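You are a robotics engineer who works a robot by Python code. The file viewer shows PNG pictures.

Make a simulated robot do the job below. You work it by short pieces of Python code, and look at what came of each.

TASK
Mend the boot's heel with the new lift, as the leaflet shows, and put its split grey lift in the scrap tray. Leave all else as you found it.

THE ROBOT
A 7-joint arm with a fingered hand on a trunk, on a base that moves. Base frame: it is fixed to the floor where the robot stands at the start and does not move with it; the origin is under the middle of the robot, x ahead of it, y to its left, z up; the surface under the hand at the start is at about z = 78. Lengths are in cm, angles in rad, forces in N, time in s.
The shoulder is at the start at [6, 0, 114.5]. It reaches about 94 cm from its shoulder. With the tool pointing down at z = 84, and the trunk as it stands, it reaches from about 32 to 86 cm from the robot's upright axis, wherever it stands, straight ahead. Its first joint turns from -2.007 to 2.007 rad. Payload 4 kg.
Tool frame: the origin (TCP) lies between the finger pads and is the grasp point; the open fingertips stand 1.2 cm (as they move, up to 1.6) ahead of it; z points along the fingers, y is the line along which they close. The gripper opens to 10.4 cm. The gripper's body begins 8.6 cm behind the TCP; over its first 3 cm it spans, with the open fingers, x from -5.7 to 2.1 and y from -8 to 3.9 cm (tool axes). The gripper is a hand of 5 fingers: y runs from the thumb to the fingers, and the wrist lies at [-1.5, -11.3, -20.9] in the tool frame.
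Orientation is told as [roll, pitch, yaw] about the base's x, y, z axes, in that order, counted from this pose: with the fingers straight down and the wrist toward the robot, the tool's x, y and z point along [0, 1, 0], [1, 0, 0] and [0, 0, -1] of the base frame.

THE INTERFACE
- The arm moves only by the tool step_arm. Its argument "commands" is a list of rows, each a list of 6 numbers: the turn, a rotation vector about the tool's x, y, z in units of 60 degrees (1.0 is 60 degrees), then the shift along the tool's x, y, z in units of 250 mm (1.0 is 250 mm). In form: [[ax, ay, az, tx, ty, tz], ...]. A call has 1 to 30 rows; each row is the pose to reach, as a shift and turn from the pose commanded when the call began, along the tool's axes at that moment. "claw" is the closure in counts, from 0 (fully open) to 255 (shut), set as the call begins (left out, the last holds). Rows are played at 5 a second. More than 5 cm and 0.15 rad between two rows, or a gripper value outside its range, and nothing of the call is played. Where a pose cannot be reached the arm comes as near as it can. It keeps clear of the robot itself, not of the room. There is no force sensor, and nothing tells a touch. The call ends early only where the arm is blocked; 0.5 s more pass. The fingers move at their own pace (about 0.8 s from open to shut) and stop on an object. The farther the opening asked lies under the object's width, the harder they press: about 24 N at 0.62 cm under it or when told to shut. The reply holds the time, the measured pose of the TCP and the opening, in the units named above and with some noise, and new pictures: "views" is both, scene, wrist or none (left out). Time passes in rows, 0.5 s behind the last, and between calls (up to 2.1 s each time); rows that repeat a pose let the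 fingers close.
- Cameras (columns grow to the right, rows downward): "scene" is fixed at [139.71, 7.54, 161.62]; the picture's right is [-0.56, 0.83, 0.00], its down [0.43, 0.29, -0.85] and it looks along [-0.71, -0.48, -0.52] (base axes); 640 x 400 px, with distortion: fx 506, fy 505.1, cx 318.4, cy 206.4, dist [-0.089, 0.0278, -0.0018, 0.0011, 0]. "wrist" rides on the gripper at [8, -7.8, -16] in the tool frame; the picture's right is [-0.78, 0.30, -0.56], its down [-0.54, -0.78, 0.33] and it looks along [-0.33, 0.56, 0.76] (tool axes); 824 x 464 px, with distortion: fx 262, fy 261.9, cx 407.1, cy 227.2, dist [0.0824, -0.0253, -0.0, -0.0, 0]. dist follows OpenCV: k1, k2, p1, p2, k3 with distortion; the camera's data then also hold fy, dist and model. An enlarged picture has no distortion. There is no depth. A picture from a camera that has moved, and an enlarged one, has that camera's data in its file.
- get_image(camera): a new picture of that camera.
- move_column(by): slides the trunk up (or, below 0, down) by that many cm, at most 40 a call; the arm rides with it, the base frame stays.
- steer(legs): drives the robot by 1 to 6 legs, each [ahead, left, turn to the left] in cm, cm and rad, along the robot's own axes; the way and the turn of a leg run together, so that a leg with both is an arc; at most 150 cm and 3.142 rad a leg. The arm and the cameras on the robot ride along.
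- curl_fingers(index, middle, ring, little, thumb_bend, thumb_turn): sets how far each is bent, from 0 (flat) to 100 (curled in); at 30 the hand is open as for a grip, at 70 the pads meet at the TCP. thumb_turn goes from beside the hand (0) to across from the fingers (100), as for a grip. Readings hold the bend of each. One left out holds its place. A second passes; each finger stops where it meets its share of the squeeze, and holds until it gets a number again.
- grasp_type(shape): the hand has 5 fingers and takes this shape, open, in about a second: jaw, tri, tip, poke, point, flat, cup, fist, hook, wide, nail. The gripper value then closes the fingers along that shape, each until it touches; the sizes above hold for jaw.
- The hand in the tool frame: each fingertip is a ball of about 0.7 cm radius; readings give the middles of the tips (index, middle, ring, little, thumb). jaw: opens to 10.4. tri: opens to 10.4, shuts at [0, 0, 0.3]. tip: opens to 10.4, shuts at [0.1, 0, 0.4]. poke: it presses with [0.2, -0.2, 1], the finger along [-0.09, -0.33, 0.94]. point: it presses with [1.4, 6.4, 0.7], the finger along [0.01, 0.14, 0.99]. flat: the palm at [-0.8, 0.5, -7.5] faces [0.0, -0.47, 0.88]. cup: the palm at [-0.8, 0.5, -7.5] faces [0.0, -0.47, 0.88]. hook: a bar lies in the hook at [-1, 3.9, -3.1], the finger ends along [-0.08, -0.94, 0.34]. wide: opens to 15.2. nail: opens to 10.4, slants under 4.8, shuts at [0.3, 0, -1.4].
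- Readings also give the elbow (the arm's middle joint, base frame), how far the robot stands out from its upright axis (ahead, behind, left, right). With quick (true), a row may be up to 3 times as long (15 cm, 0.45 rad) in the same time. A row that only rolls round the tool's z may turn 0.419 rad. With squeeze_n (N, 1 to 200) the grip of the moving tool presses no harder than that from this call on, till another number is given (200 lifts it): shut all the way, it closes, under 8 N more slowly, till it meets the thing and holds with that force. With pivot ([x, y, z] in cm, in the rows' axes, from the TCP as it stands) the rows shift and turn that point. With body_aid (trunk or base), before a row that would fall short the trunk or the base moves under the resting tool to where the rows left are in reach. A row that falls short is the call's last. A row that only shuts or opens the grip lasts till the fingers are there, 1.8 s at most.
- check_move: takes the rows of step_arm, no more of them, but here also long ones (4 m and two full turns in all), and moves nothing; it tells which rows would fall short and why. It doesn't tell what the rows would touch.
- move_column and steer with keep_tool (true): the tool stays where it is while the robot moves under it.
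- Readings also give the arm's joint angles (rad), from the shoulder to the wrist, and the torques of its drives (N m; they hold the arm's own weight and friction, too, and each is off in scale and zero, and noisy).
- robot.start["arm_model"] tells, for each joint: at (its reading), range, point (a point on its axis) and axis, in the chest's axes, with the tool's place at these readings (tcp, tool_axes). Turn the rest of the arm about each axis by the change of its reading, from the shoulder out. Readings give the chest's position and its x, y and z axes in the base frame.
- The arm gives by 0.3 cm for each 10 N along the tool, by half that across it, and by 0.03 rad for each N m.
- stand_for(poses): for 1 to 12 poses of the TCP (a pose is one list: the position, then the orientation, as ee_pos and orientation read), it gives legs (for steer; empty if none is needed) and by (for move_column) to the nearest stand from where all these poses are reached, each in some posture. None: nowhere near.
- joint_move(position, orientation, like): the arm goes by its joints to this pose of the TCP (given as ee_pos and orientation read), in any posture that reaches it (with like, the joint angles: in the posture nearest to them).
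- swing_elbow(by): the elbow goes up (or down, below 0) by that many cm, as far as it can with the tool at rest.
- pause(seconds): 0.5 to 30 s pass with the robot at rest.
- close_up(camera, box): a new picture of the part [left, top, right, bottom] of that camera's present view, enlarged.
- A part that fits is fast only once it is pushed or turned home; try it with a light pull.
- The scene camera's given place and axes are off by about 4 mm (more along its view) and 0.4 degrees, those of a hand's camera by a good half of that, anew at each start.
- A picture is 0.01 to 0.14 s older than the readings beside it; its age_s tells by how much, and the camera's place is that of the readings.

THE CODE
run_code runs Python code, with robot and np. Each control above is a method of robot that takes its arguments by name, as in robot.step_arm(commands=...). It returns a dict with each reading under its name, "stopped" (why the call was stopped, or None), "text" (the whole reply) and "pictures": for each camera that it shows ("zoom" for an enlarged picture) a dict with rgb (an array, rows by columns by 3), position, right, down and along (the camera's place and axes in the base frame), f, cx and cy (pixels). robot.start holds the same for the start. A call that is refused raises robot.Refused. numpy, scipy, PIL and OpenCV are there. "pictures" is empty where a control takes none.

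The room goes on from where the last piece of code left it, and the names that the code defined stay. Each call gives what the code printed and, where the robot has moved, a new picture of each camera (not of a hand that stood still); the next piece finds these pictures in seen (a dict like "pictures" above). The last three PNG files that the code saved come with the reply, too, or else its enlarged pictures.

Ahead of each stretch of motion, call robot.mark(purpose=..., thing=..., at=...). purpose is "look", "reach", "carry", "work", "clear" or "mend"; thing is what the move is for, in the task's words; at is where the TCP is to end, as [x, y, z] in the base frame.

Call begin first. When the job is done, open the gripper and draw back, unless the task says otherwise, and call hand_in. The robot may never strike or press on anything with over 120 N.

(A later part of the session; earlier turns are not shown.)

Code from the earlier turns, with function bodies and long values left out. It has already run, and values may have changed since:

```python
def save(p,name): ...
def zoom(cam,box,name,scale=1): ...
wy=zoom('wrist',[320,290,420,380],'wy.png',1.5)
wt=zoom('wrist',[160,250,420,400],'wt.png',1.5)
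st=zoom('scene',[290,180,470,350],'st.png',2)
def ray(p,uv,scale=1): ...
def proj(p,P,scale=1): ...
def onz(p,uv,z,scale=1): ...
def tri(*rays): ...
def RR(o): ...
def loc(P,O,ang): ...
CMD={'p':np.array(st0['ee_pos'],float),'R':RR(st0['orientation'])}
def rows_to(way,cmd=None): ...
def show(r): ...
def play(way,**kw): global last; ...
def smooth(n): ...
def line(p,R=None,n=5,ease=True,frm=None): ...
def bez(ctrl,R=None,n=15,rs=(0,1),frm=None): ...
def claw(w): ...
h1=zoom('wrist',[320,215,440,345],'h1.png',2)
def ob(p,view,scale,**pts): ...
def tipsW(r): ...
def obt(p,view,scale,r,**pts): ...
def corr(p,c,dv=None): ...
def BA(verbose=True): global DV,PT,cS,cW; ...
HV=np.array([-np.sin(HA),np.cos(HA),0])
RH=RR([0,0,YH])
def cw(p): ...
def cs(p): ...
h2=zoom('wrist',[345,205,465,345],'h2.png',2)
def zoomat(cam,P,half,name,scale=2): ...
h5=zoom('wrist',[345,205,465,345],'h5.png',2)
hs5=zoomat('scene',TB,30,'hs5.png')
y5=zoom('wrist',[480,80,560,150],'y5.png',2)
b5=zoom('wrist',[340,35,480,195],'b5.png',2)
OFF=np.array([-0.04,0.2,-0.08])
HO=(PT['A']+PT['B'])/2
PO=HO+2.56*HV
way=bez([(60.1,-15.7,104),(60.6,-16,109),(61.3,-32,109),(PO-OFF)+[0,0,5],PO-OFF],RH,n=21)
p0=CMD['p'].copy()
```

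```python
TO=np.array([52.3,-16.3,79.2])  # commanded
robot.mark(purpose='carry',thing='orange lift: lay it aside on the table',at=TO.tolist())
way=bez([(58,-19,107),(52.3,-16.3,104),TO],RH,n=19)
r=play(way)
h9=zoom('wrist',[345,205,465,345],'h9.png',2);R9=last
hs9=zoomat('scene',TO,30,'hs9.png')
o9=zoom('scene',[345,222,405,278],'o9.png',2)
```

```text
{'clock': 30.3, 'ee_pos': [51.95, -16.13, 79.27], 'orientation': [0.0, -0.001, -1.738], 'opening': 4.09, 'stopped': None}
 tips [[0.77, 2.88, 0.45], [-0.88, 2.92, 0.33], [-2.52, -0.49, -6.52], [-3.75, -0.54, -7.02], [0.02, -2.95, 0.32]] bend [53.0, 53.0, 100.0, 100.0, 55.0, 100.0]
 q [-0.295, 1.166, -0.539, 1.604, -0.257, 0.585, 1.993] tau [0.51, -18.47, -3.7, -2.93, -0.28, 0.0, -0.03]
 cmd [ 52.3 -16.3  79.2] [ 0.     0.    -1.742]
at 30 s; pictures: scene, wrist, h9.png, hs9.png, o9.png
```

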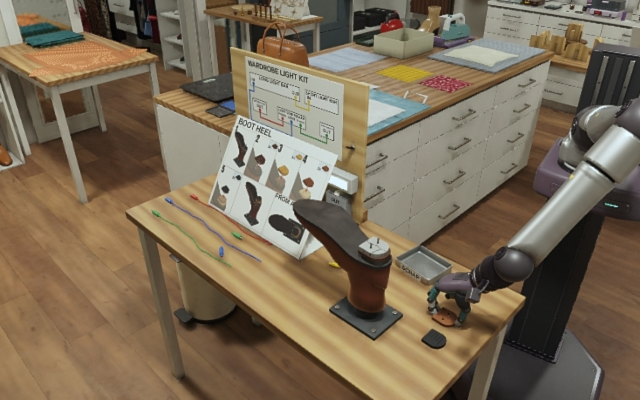

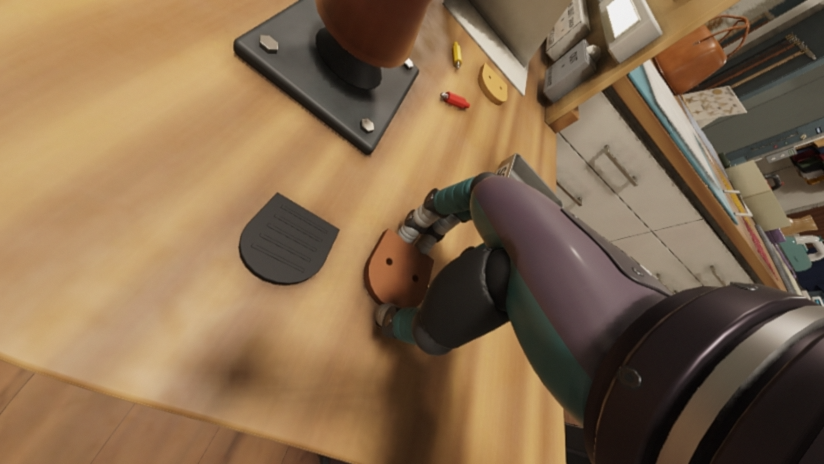

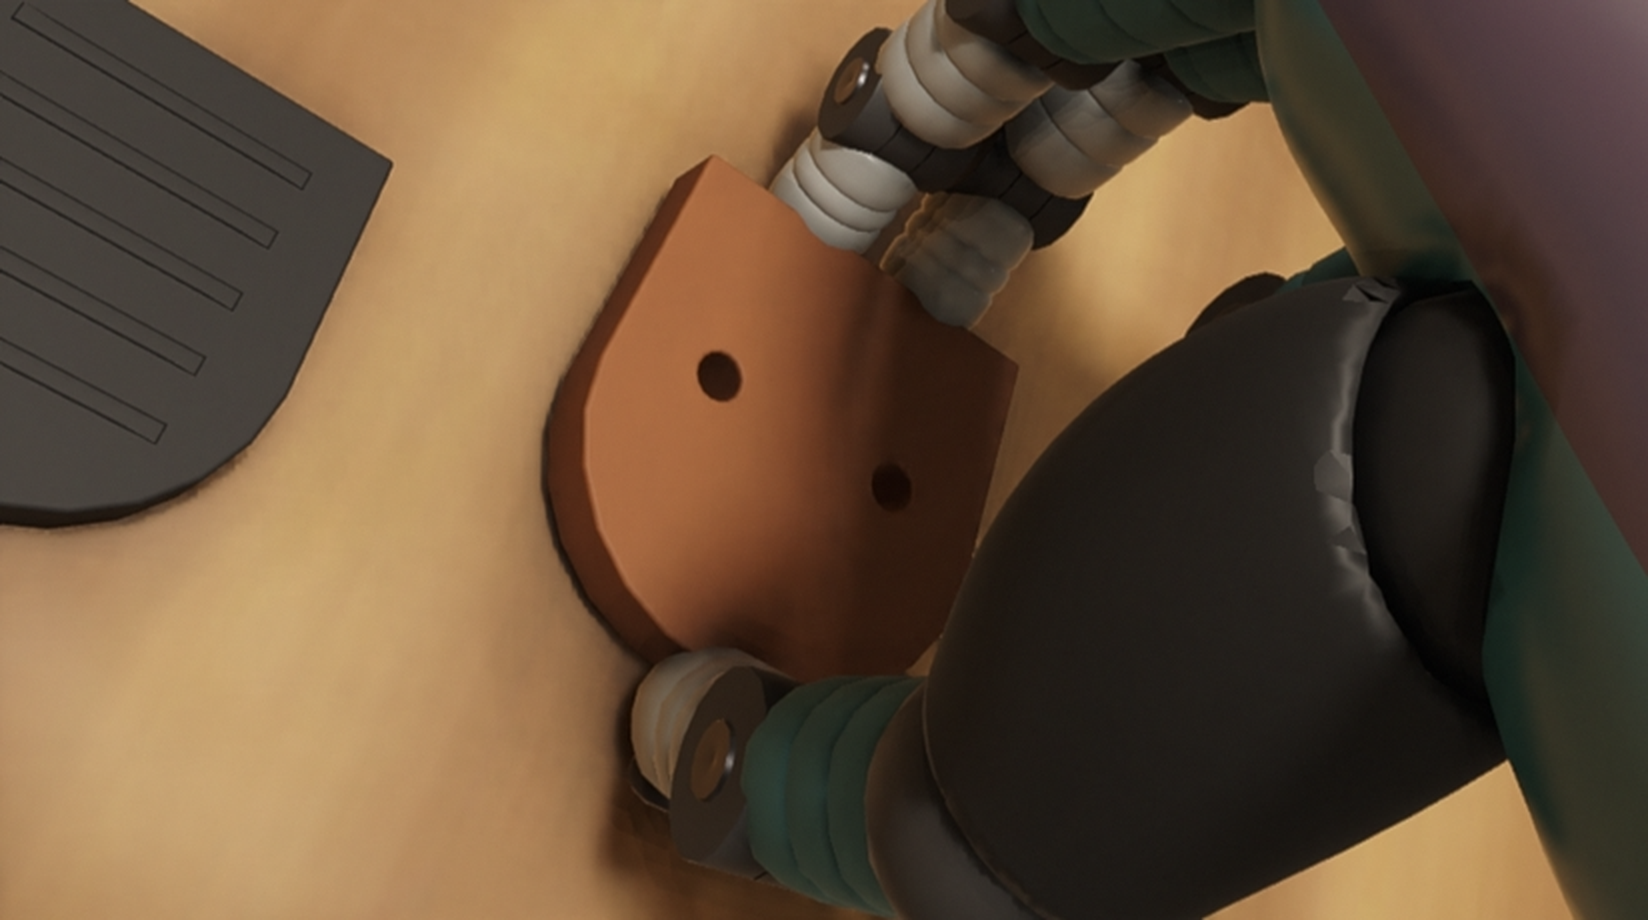

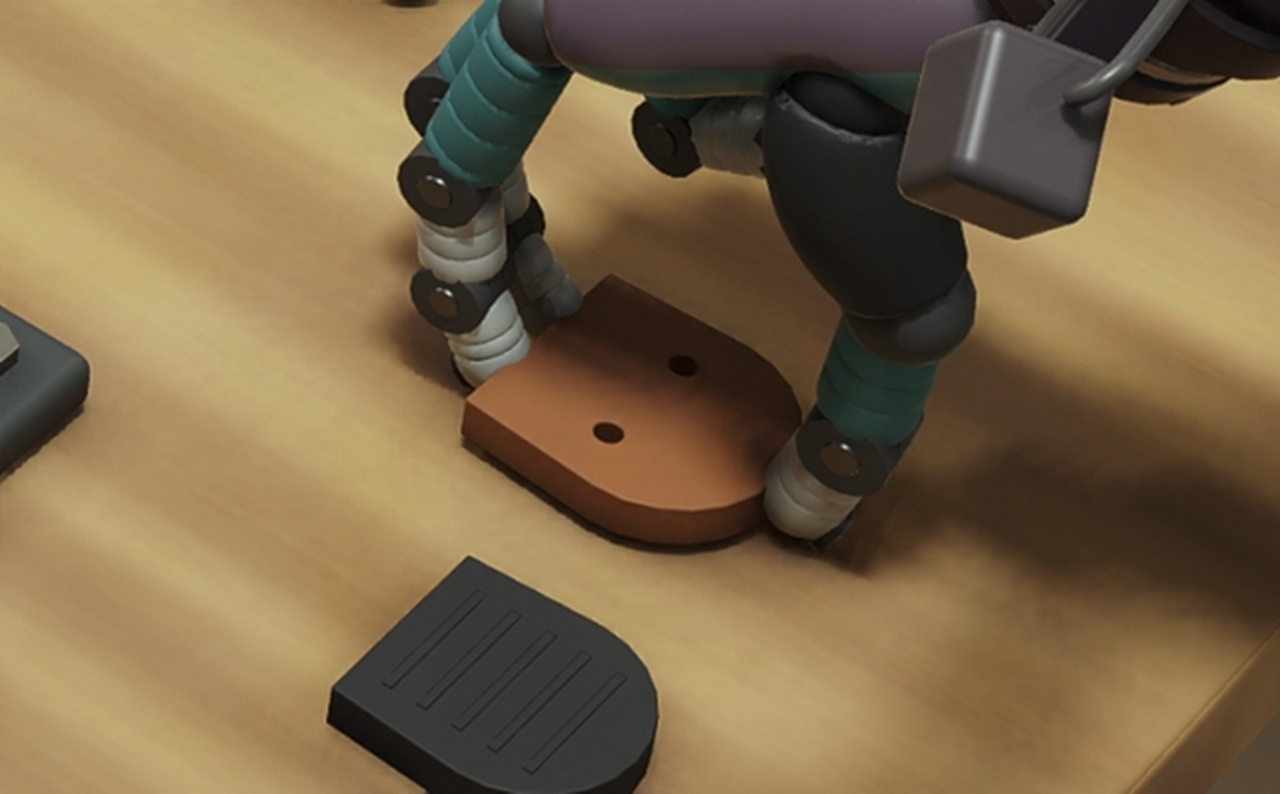

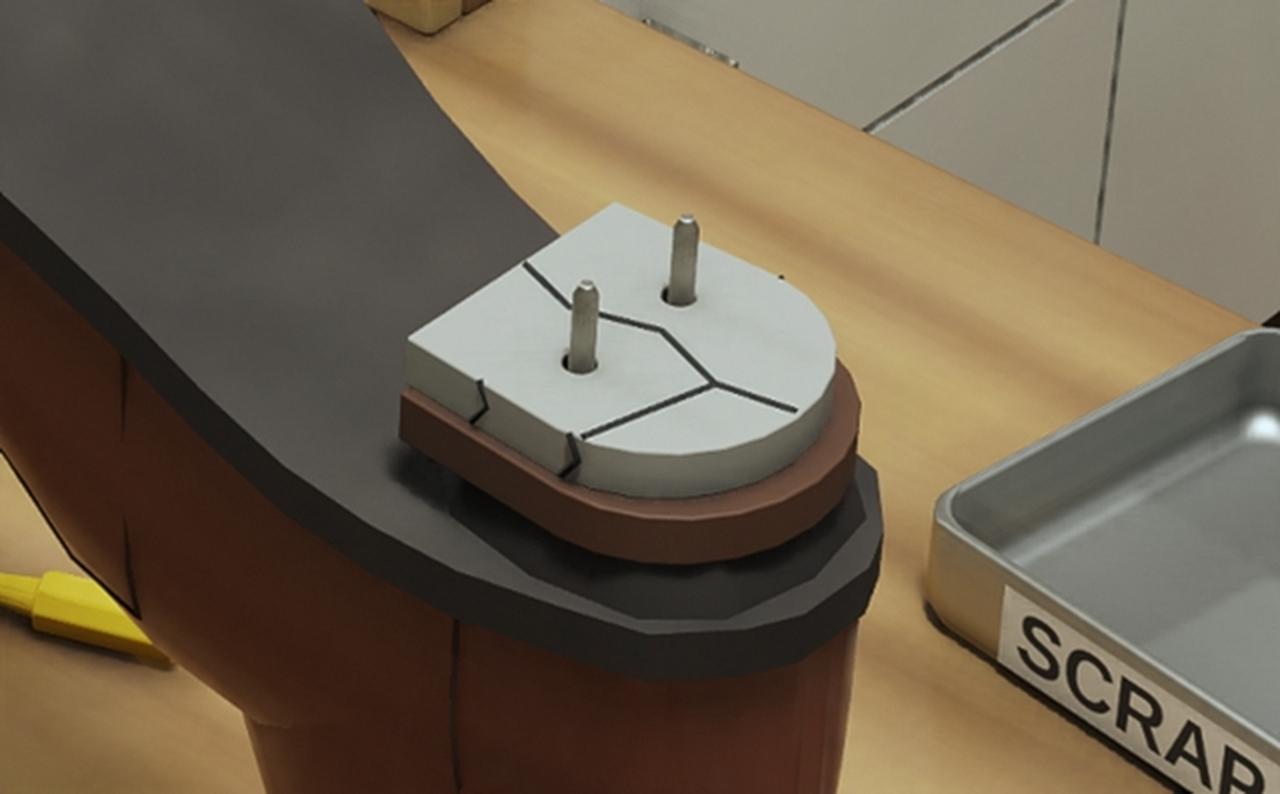

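```python
G_to=(CMD['p'].copy(),CMD['R'].copy())
p0=CMD['p'].copy()
robot.mark(purpose='clear',thing='orange lift',at=p0.tolist())
r=play([(p0,RH)],claw=claw(7.3))
k10=zoom('wrist',[345,205,465,345],'k10.png',2); Rk10=last
OFF=np.array([-0.15,0.14,0.0])
PG=HO+2.70*HV;PG[2]=98.87
robot.mark(purpose='reach',thing='split grey lift',at=PG.tolist())
way=bez([(52.3,-16.3,104),(55,-16,109),(61.4,-32,109),(PG-OFF)+[0,0,6],PG-OFF],RH,n=21)
r=play(way)
h10=zoom('wrist',[345,205,465,345],'h10.png',2);R10=last
hs10=zoom('scene',[345,215,405,278],'hs10.png',2)
print(PG)
```

```text
{'clock': 32.2, 'ee_pos': [51.96, -16.14, 79.24], 'orientation': [-0.002, -0.004, -1.736], 'opening': 7.09, 'stopped': None}
 tips [[0.85, 4.38, 0.35], [-0.88, 4.35, 0.35], [-2.5, -0.71, -5.5], [-3.58, -0.79, -6.1], [0.03, -4.51, 0.33]] bend [42.0, 43.0, 95.0, 96.0, 43.0, 99.0]
 q [-0.297, 1.168, -0.539, 1.602, -0.257, 0.585, 1.993] tau [0.0, -18.34, -3.82, -3.07, -0.33, 0.14, 0.01]
 cmd [ 52.3 -16.3  79.2] [ 0.     0.    -1.742]
{'clock': 36.8, 'ee_pos': [61.17, -31.08, 98.8], 'orientation': [-0.002, 0.0, -1.737], 'opening': 7.1, 'stopped': None}
 tips [[0.85, 4.38, 0.35], [-0.88, 4.35, 0.35], [-2.5, -0.71, -5.5], [-3.58, -0.79, -6.1], [0.02, -4.43, 0.32]] bend [42.0, 42.0, 95.0, 96.0, 43.0, 99.0]
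 q [0.051, 0.983, -0.565, 1.131, -0.206, 0.984, 1.485] tau [0.28, -20.59, -3.68, -6.68, -0.71, -0.26, 0.05]
 cmd [ 61.391 -31.318  98.87 ] [ 0.     0.    -1.742]
[ 61.241 -31.178  98.87 ]
at 37 s; pictures: scene, wrist, k10.png, h10.png, hs10.png
```

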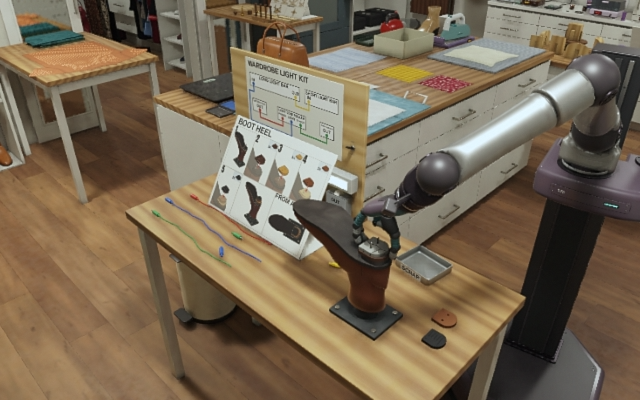

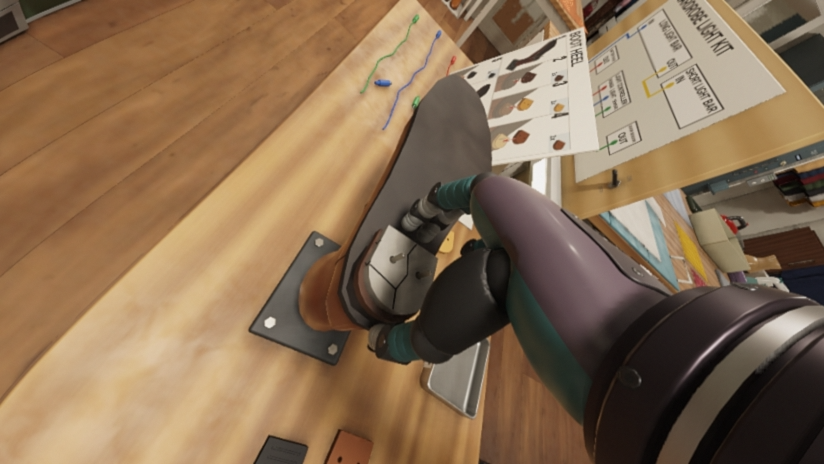

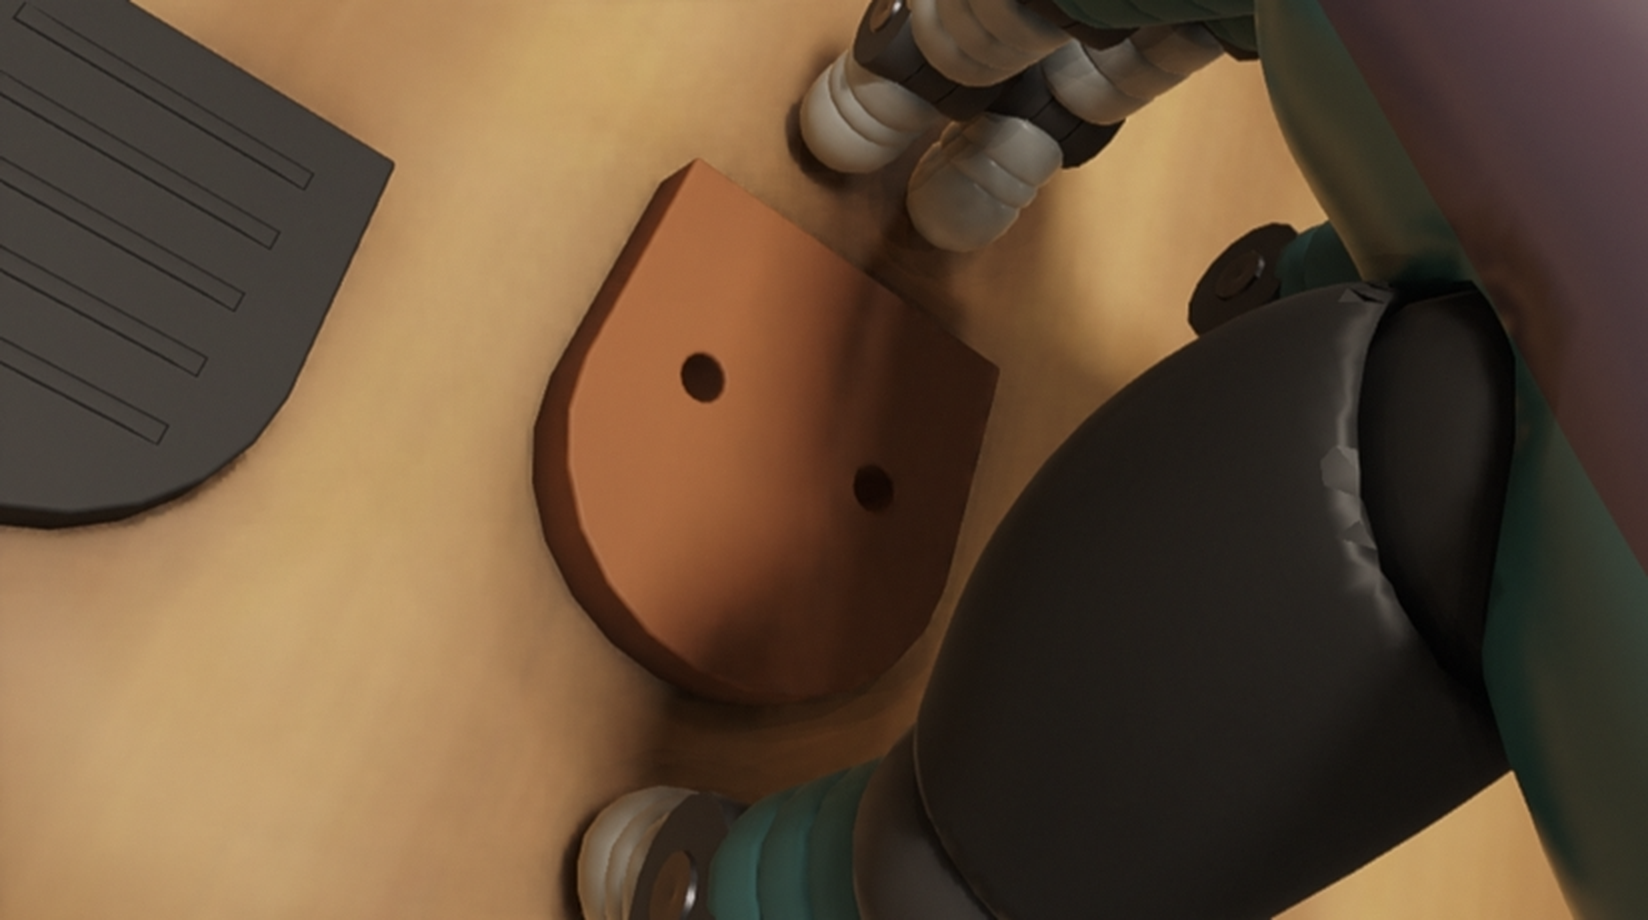

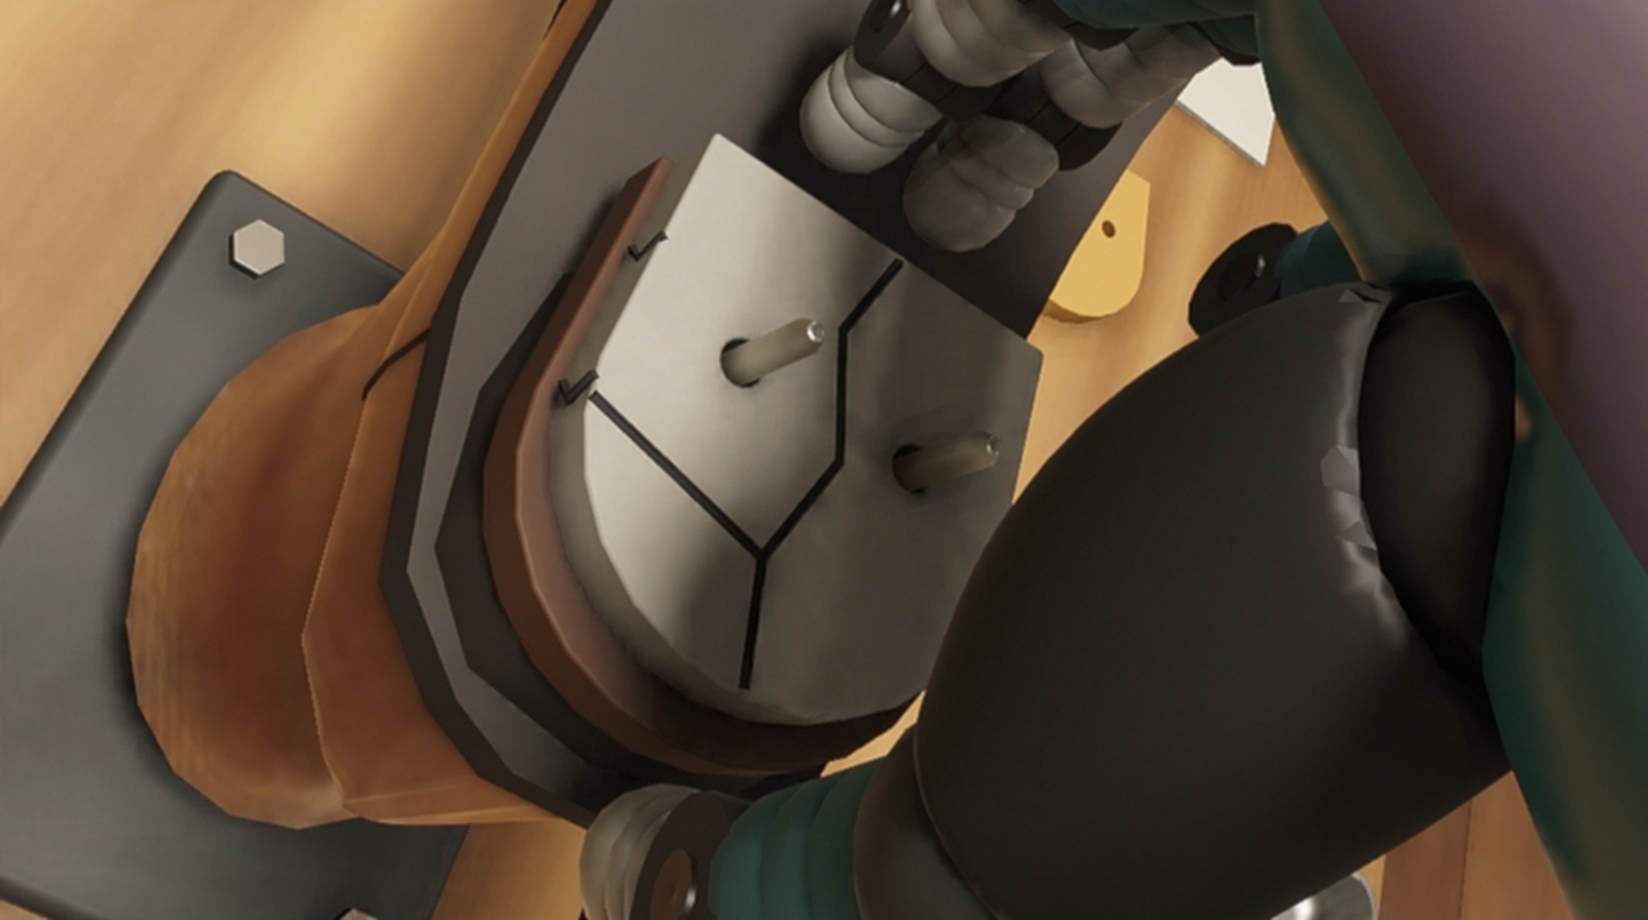

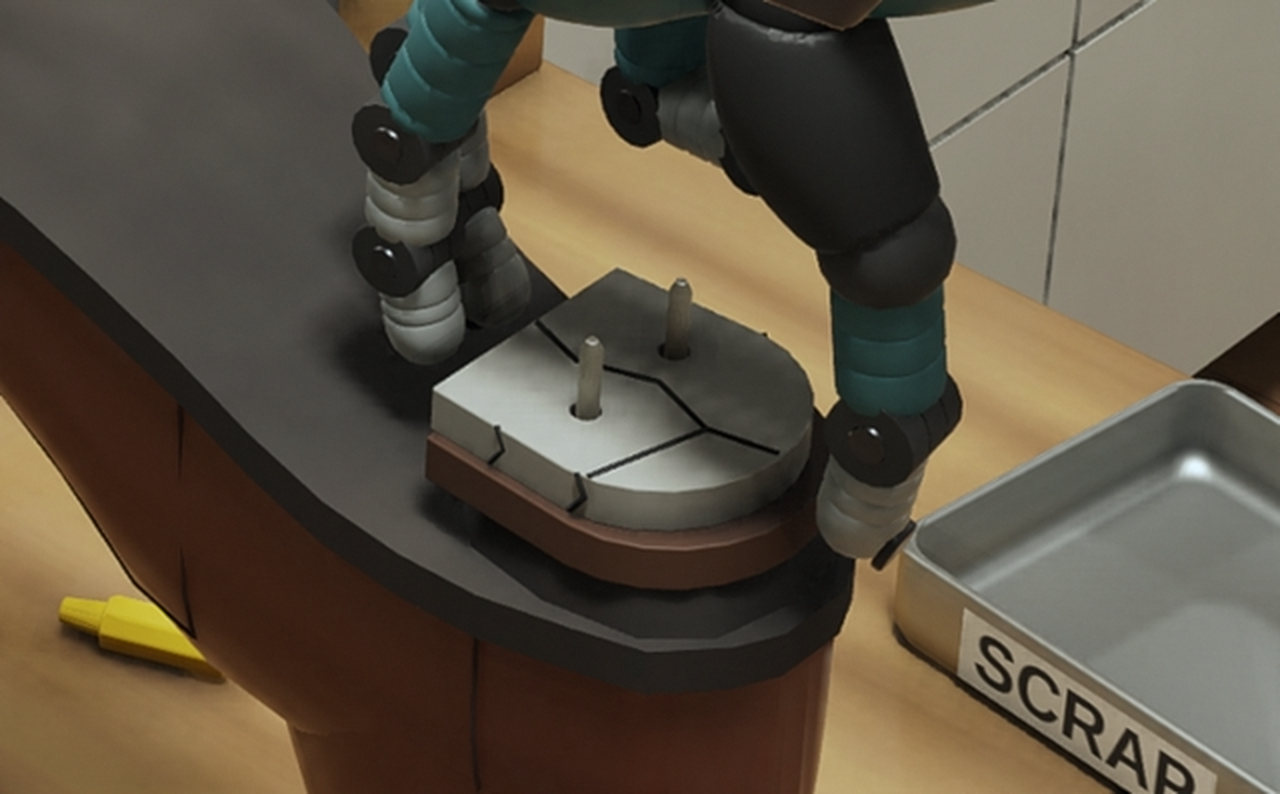

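```python
r=play([(CMD['p'],CMD['R'])],claw=255,squeeze_n=20)
h11=zoom('wrist',[345,205,465,345],'h11.png',2);R11=last
G_gr=(CMD['p'].copy(),CMD['R'].copy())
robot.mark(purpose='work',thing='split grey lift: pull it off the pins',at=(PG+[0,0,4.5]).tolist())
p0=CMD['p'].copy()
r=play([(p0+[0,0,d],RH) for d in (0.15,0.4,0.8,1.3,1.9,2.5,3.1,3.7,4.2,4.5)])
h12=zoom('wrist',[345,205,465,345],'h12.png',2);R12=last
hs12=zoom('scene',[345,208,405,271],'hs12.png',2)
```

```text
{'clock': 38.3, 'ee_pos': [61.18, -31.06, 98.79], 'orientation': [-0.002, 0.0, -1.737], 'opening': 4.89, 'stopped': None}
 tips [[0.83, 3.18, 0.41], [-0.94, 3.27, 0.43], [-2.52, -0.63, -5.86], [-3.54, -0.82, -6.41], [0.0, -3.17, 0.35]] bend [51.0, 51.0, 97.0, 98.0, 52.0, 100.0]
 q [0.049, 0.983, -0.565, 1.131, -0.206, 0.984, 1.485] tau [0.31, -21.52, -4.05, -6.62, -0.79, -0.27, -0.01]
 cmd [ 61.391 -31.318  98.87 ] [ 0.     0.    -1.742]
{'clock': 40.8, 'ee_pos': [61.57, -31.31, 103.5], 'orientation': [-0.002, 0.0, -1.737], 'opening': 4.68, 'stopped': None}
 tips [[0.83, 3.18, 0.41], [-0.94, 3.27, 0.43], [-2.48, -0.38, -6.64], [-3.69, -0.62, -7.08], [0.13, -3.27, 0.34]] bend [51.0, 51.0, 100.0, 100.0, 55.0, 100.0]
 q [0.065, 0.918, -0.548, 1.089, -0.23, 1.068, 1.449] tau [0.09, -21.41, -3.65, -6.68, -0.85, -0.26, -0.02]
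 cmd [ 61.391 -31.318 103.37 ] [ 0.     0.    -1.742]
at 41 s; pictures: scene, wrist, h11.png, h12.png, hs12.png
```

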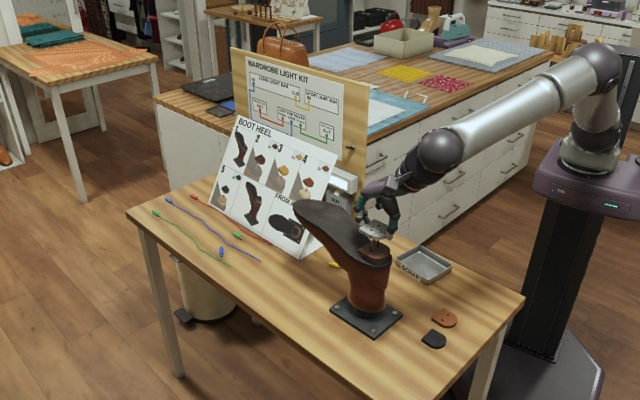

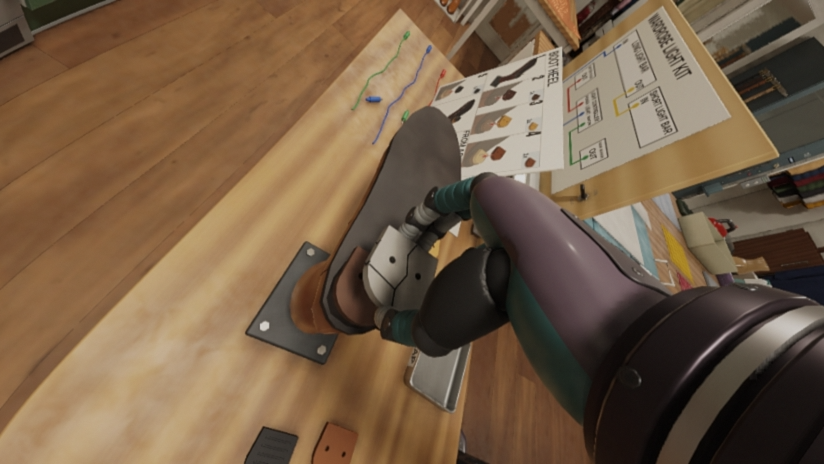

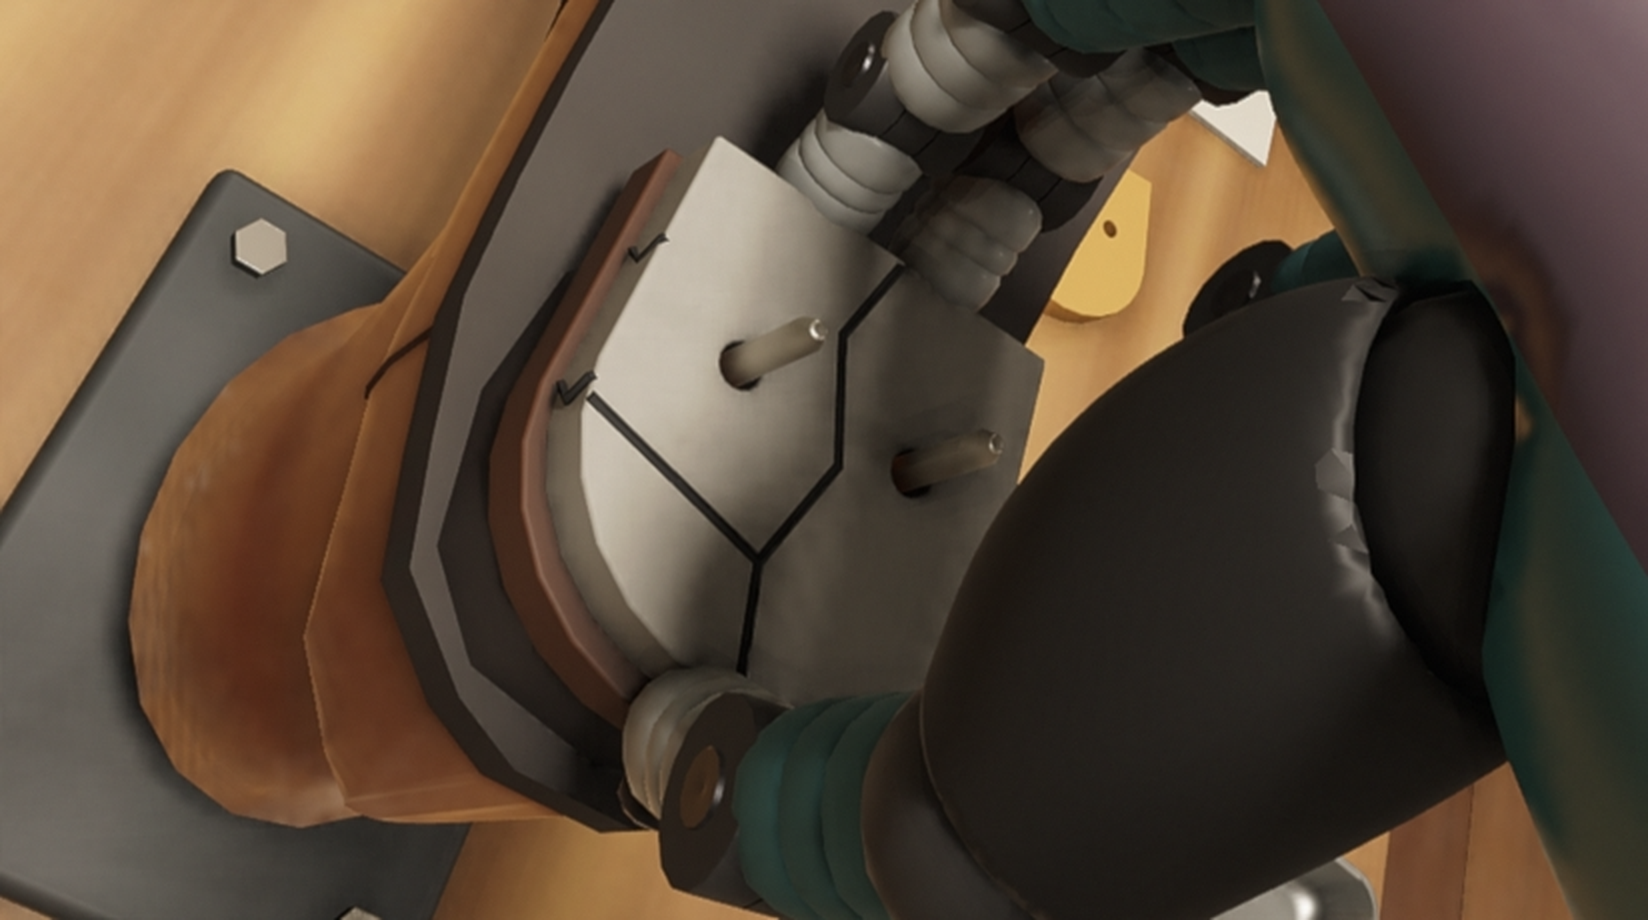

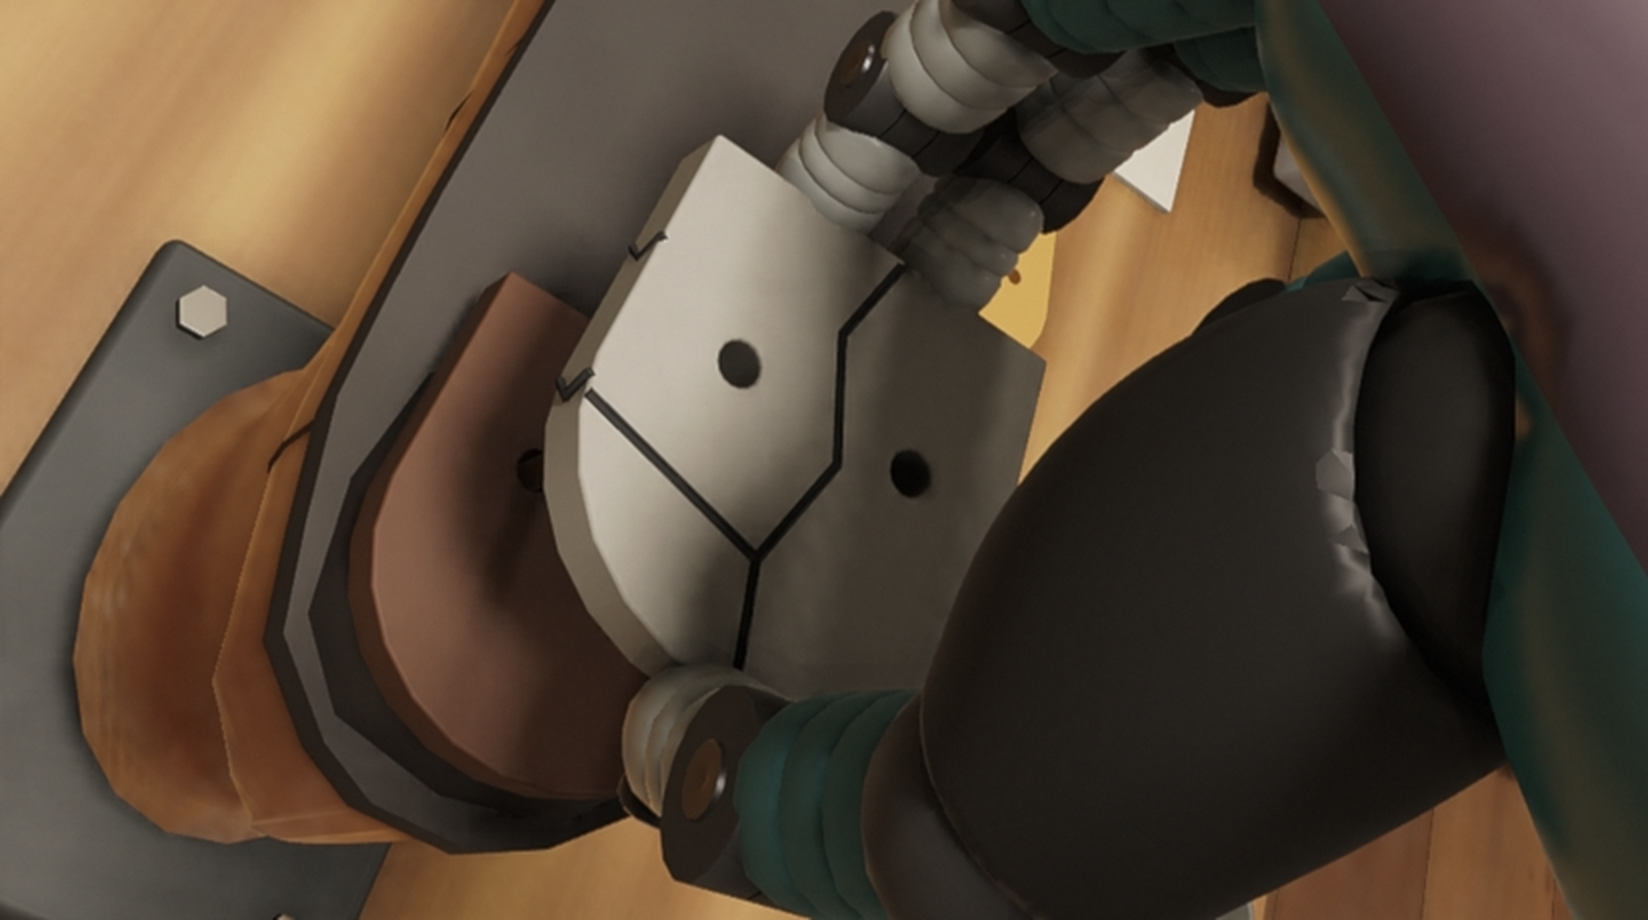

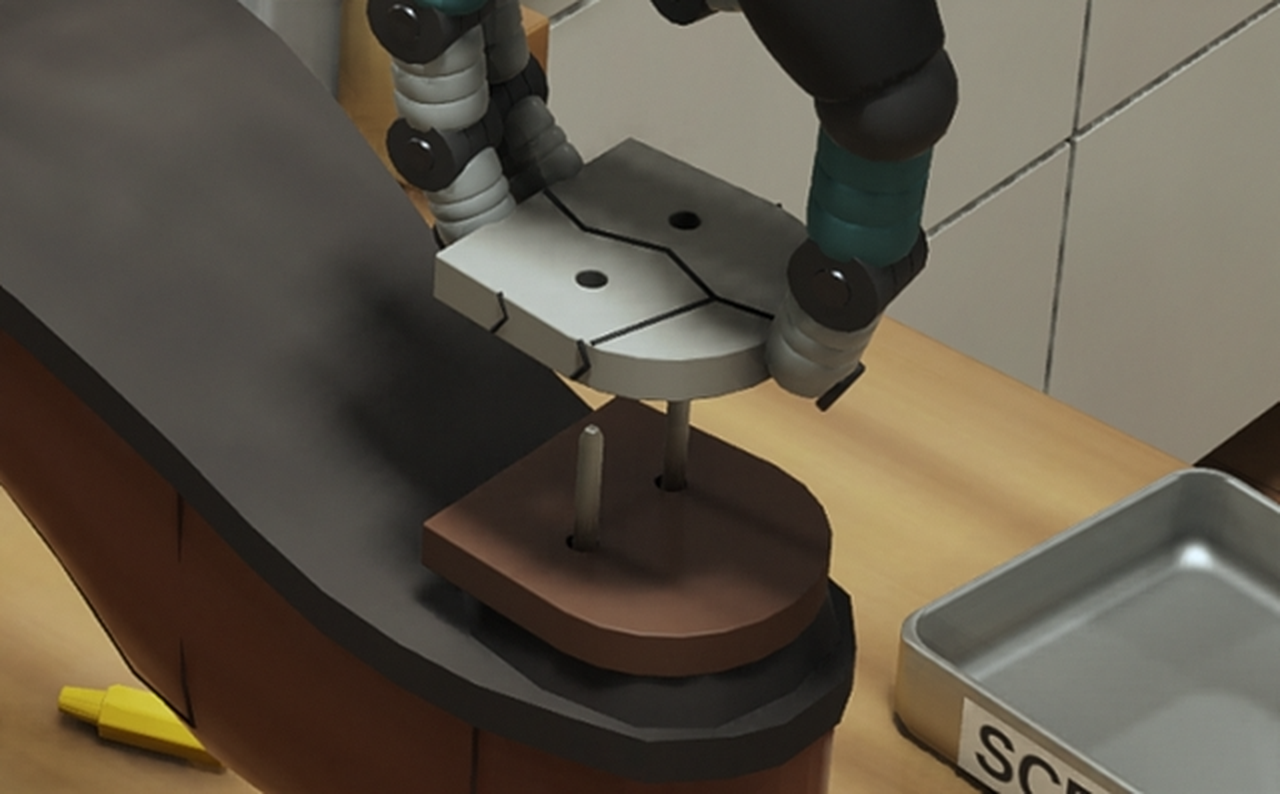

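```python
cor=[tri(ray(cw(wt),a,1.5),ray(cs(st),b,2)) for a,b in [((618,303),(710,360)),((385,541),(820,300)),((107,300),(972,398)),((383,82),(860,462))]]
for c in cor: print(c)
TC=np.mean([c[0] for c in cor],0); d=cor[0][0]+cor[1][0]-cor[2][0]-cor[3][0]; YT=np.arctan2(d[1],d[0]); print(TC,YT)
RT=RR([0,0,YT])
TT=np.array([TC[0]+0.3,TC[1]-0.15,79.55])
way=bez([(45,-29,106),(TT[0],TT[1],100),TT],RT,n=20,rs=(0.1,0.7))
print(np.array([w[0] for w in way]).T)
print(robot.check_move(commands=rows_to(way))['text'])
```

```text
(array([ 40.056, -35.62 ,  80.325]), [0.015, 0.015])
(array([ 30.97 , -32.886,  80.29 ]), [0.004, 0.004])
(array([ 34.169, -22.062,  79.788]), [0.096, 0.096])
(array([ 43.345, -24.769,  80.111]), [0.003, 0.003])
[ 37.135 -28.834  80.129] -1.8617033193803114
[[ 61.099  60.262  58.937  57.18   55.05   52.611  49.95   47.203  44.577  42.323  40.593  39.373  38.559  38.041  37.73   37.558  37.475  37.443
   37.435  37.435]
 [-31.277 -31.16  -30.979 -30.746 -30.477 -30.186 -29.892 -29.616 -29.384 -29.214 -29.106 -29.044 -29.011 -28.995 -28.988 -28.985 -28.984 -28.984
  -28.984 -28.984]
 [103.416 103.539 103.706 103.866 103.951 103.866 103.484 102.643 101.196  99.121  96.587  93.835  91.063  88.408  85.97   83.827  82.049  80.702
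   79.848  79.55 ]]
every row is in reach
fingertips at the last pose, as now bent (base frame): [[37.1, -32.2, 79.2], [35.5, -31.8, 79.2], [35.0, -27.8, 86.1], [33.9, -27.3, 86.6], [38.3, -25.9, 79.2]]
at 41 s; pictures: scene, wrist
```

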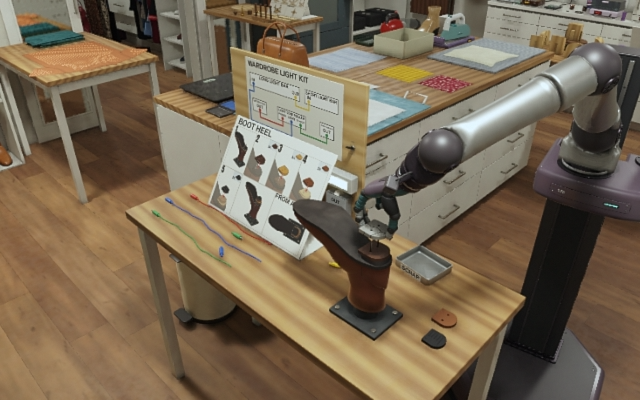

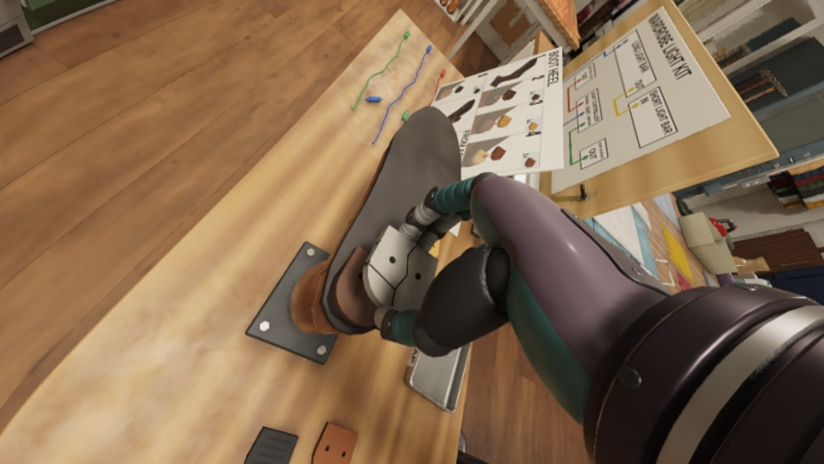

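```python
robot.mark(purpose='carry',thing='split grey lift to the scrap tray',at=TT.tolist())
r=play(way)
h13=zoom('wrist',[320,180,480,370],'h13.png',1.5);R13=last
hs13=zoomat('scene',TT,35,'hs13.png')
o13=zoom('scene',[345,222,405,278],'o13.png',2)
```

```text
{'clock': 45.1, 'ee_pos': [37.49, -28.7, 79.58], 'orientation': [-0.005, -0.003, -1.857], 'opening': 4.63, 'stopped': None}
 tips [[0.83, 3.18, 0.41], [-0.84, 3.18, 0.42], [-2.48, -0.38, -6.64], [-3.69, -0.62, -7.08], [0.13, -3.27, 0.34]] bend [50.0, 51.0, 100.0, 100.0, 55.0, 100.0]
 q [-0.084, 1.138, -0.661, 1.929, -0.267, 0.215, 1.876] tau [-0.08, -15.03, -4.21, -0.83, -0.1, 0.05, 0.01]
 cmd [ 37.435 -28.984  79.55 ] [ 0.     0.    -1.862]
at 45 s; pictures: scene, wrist, h13.png, hs13.png, o13.png
```

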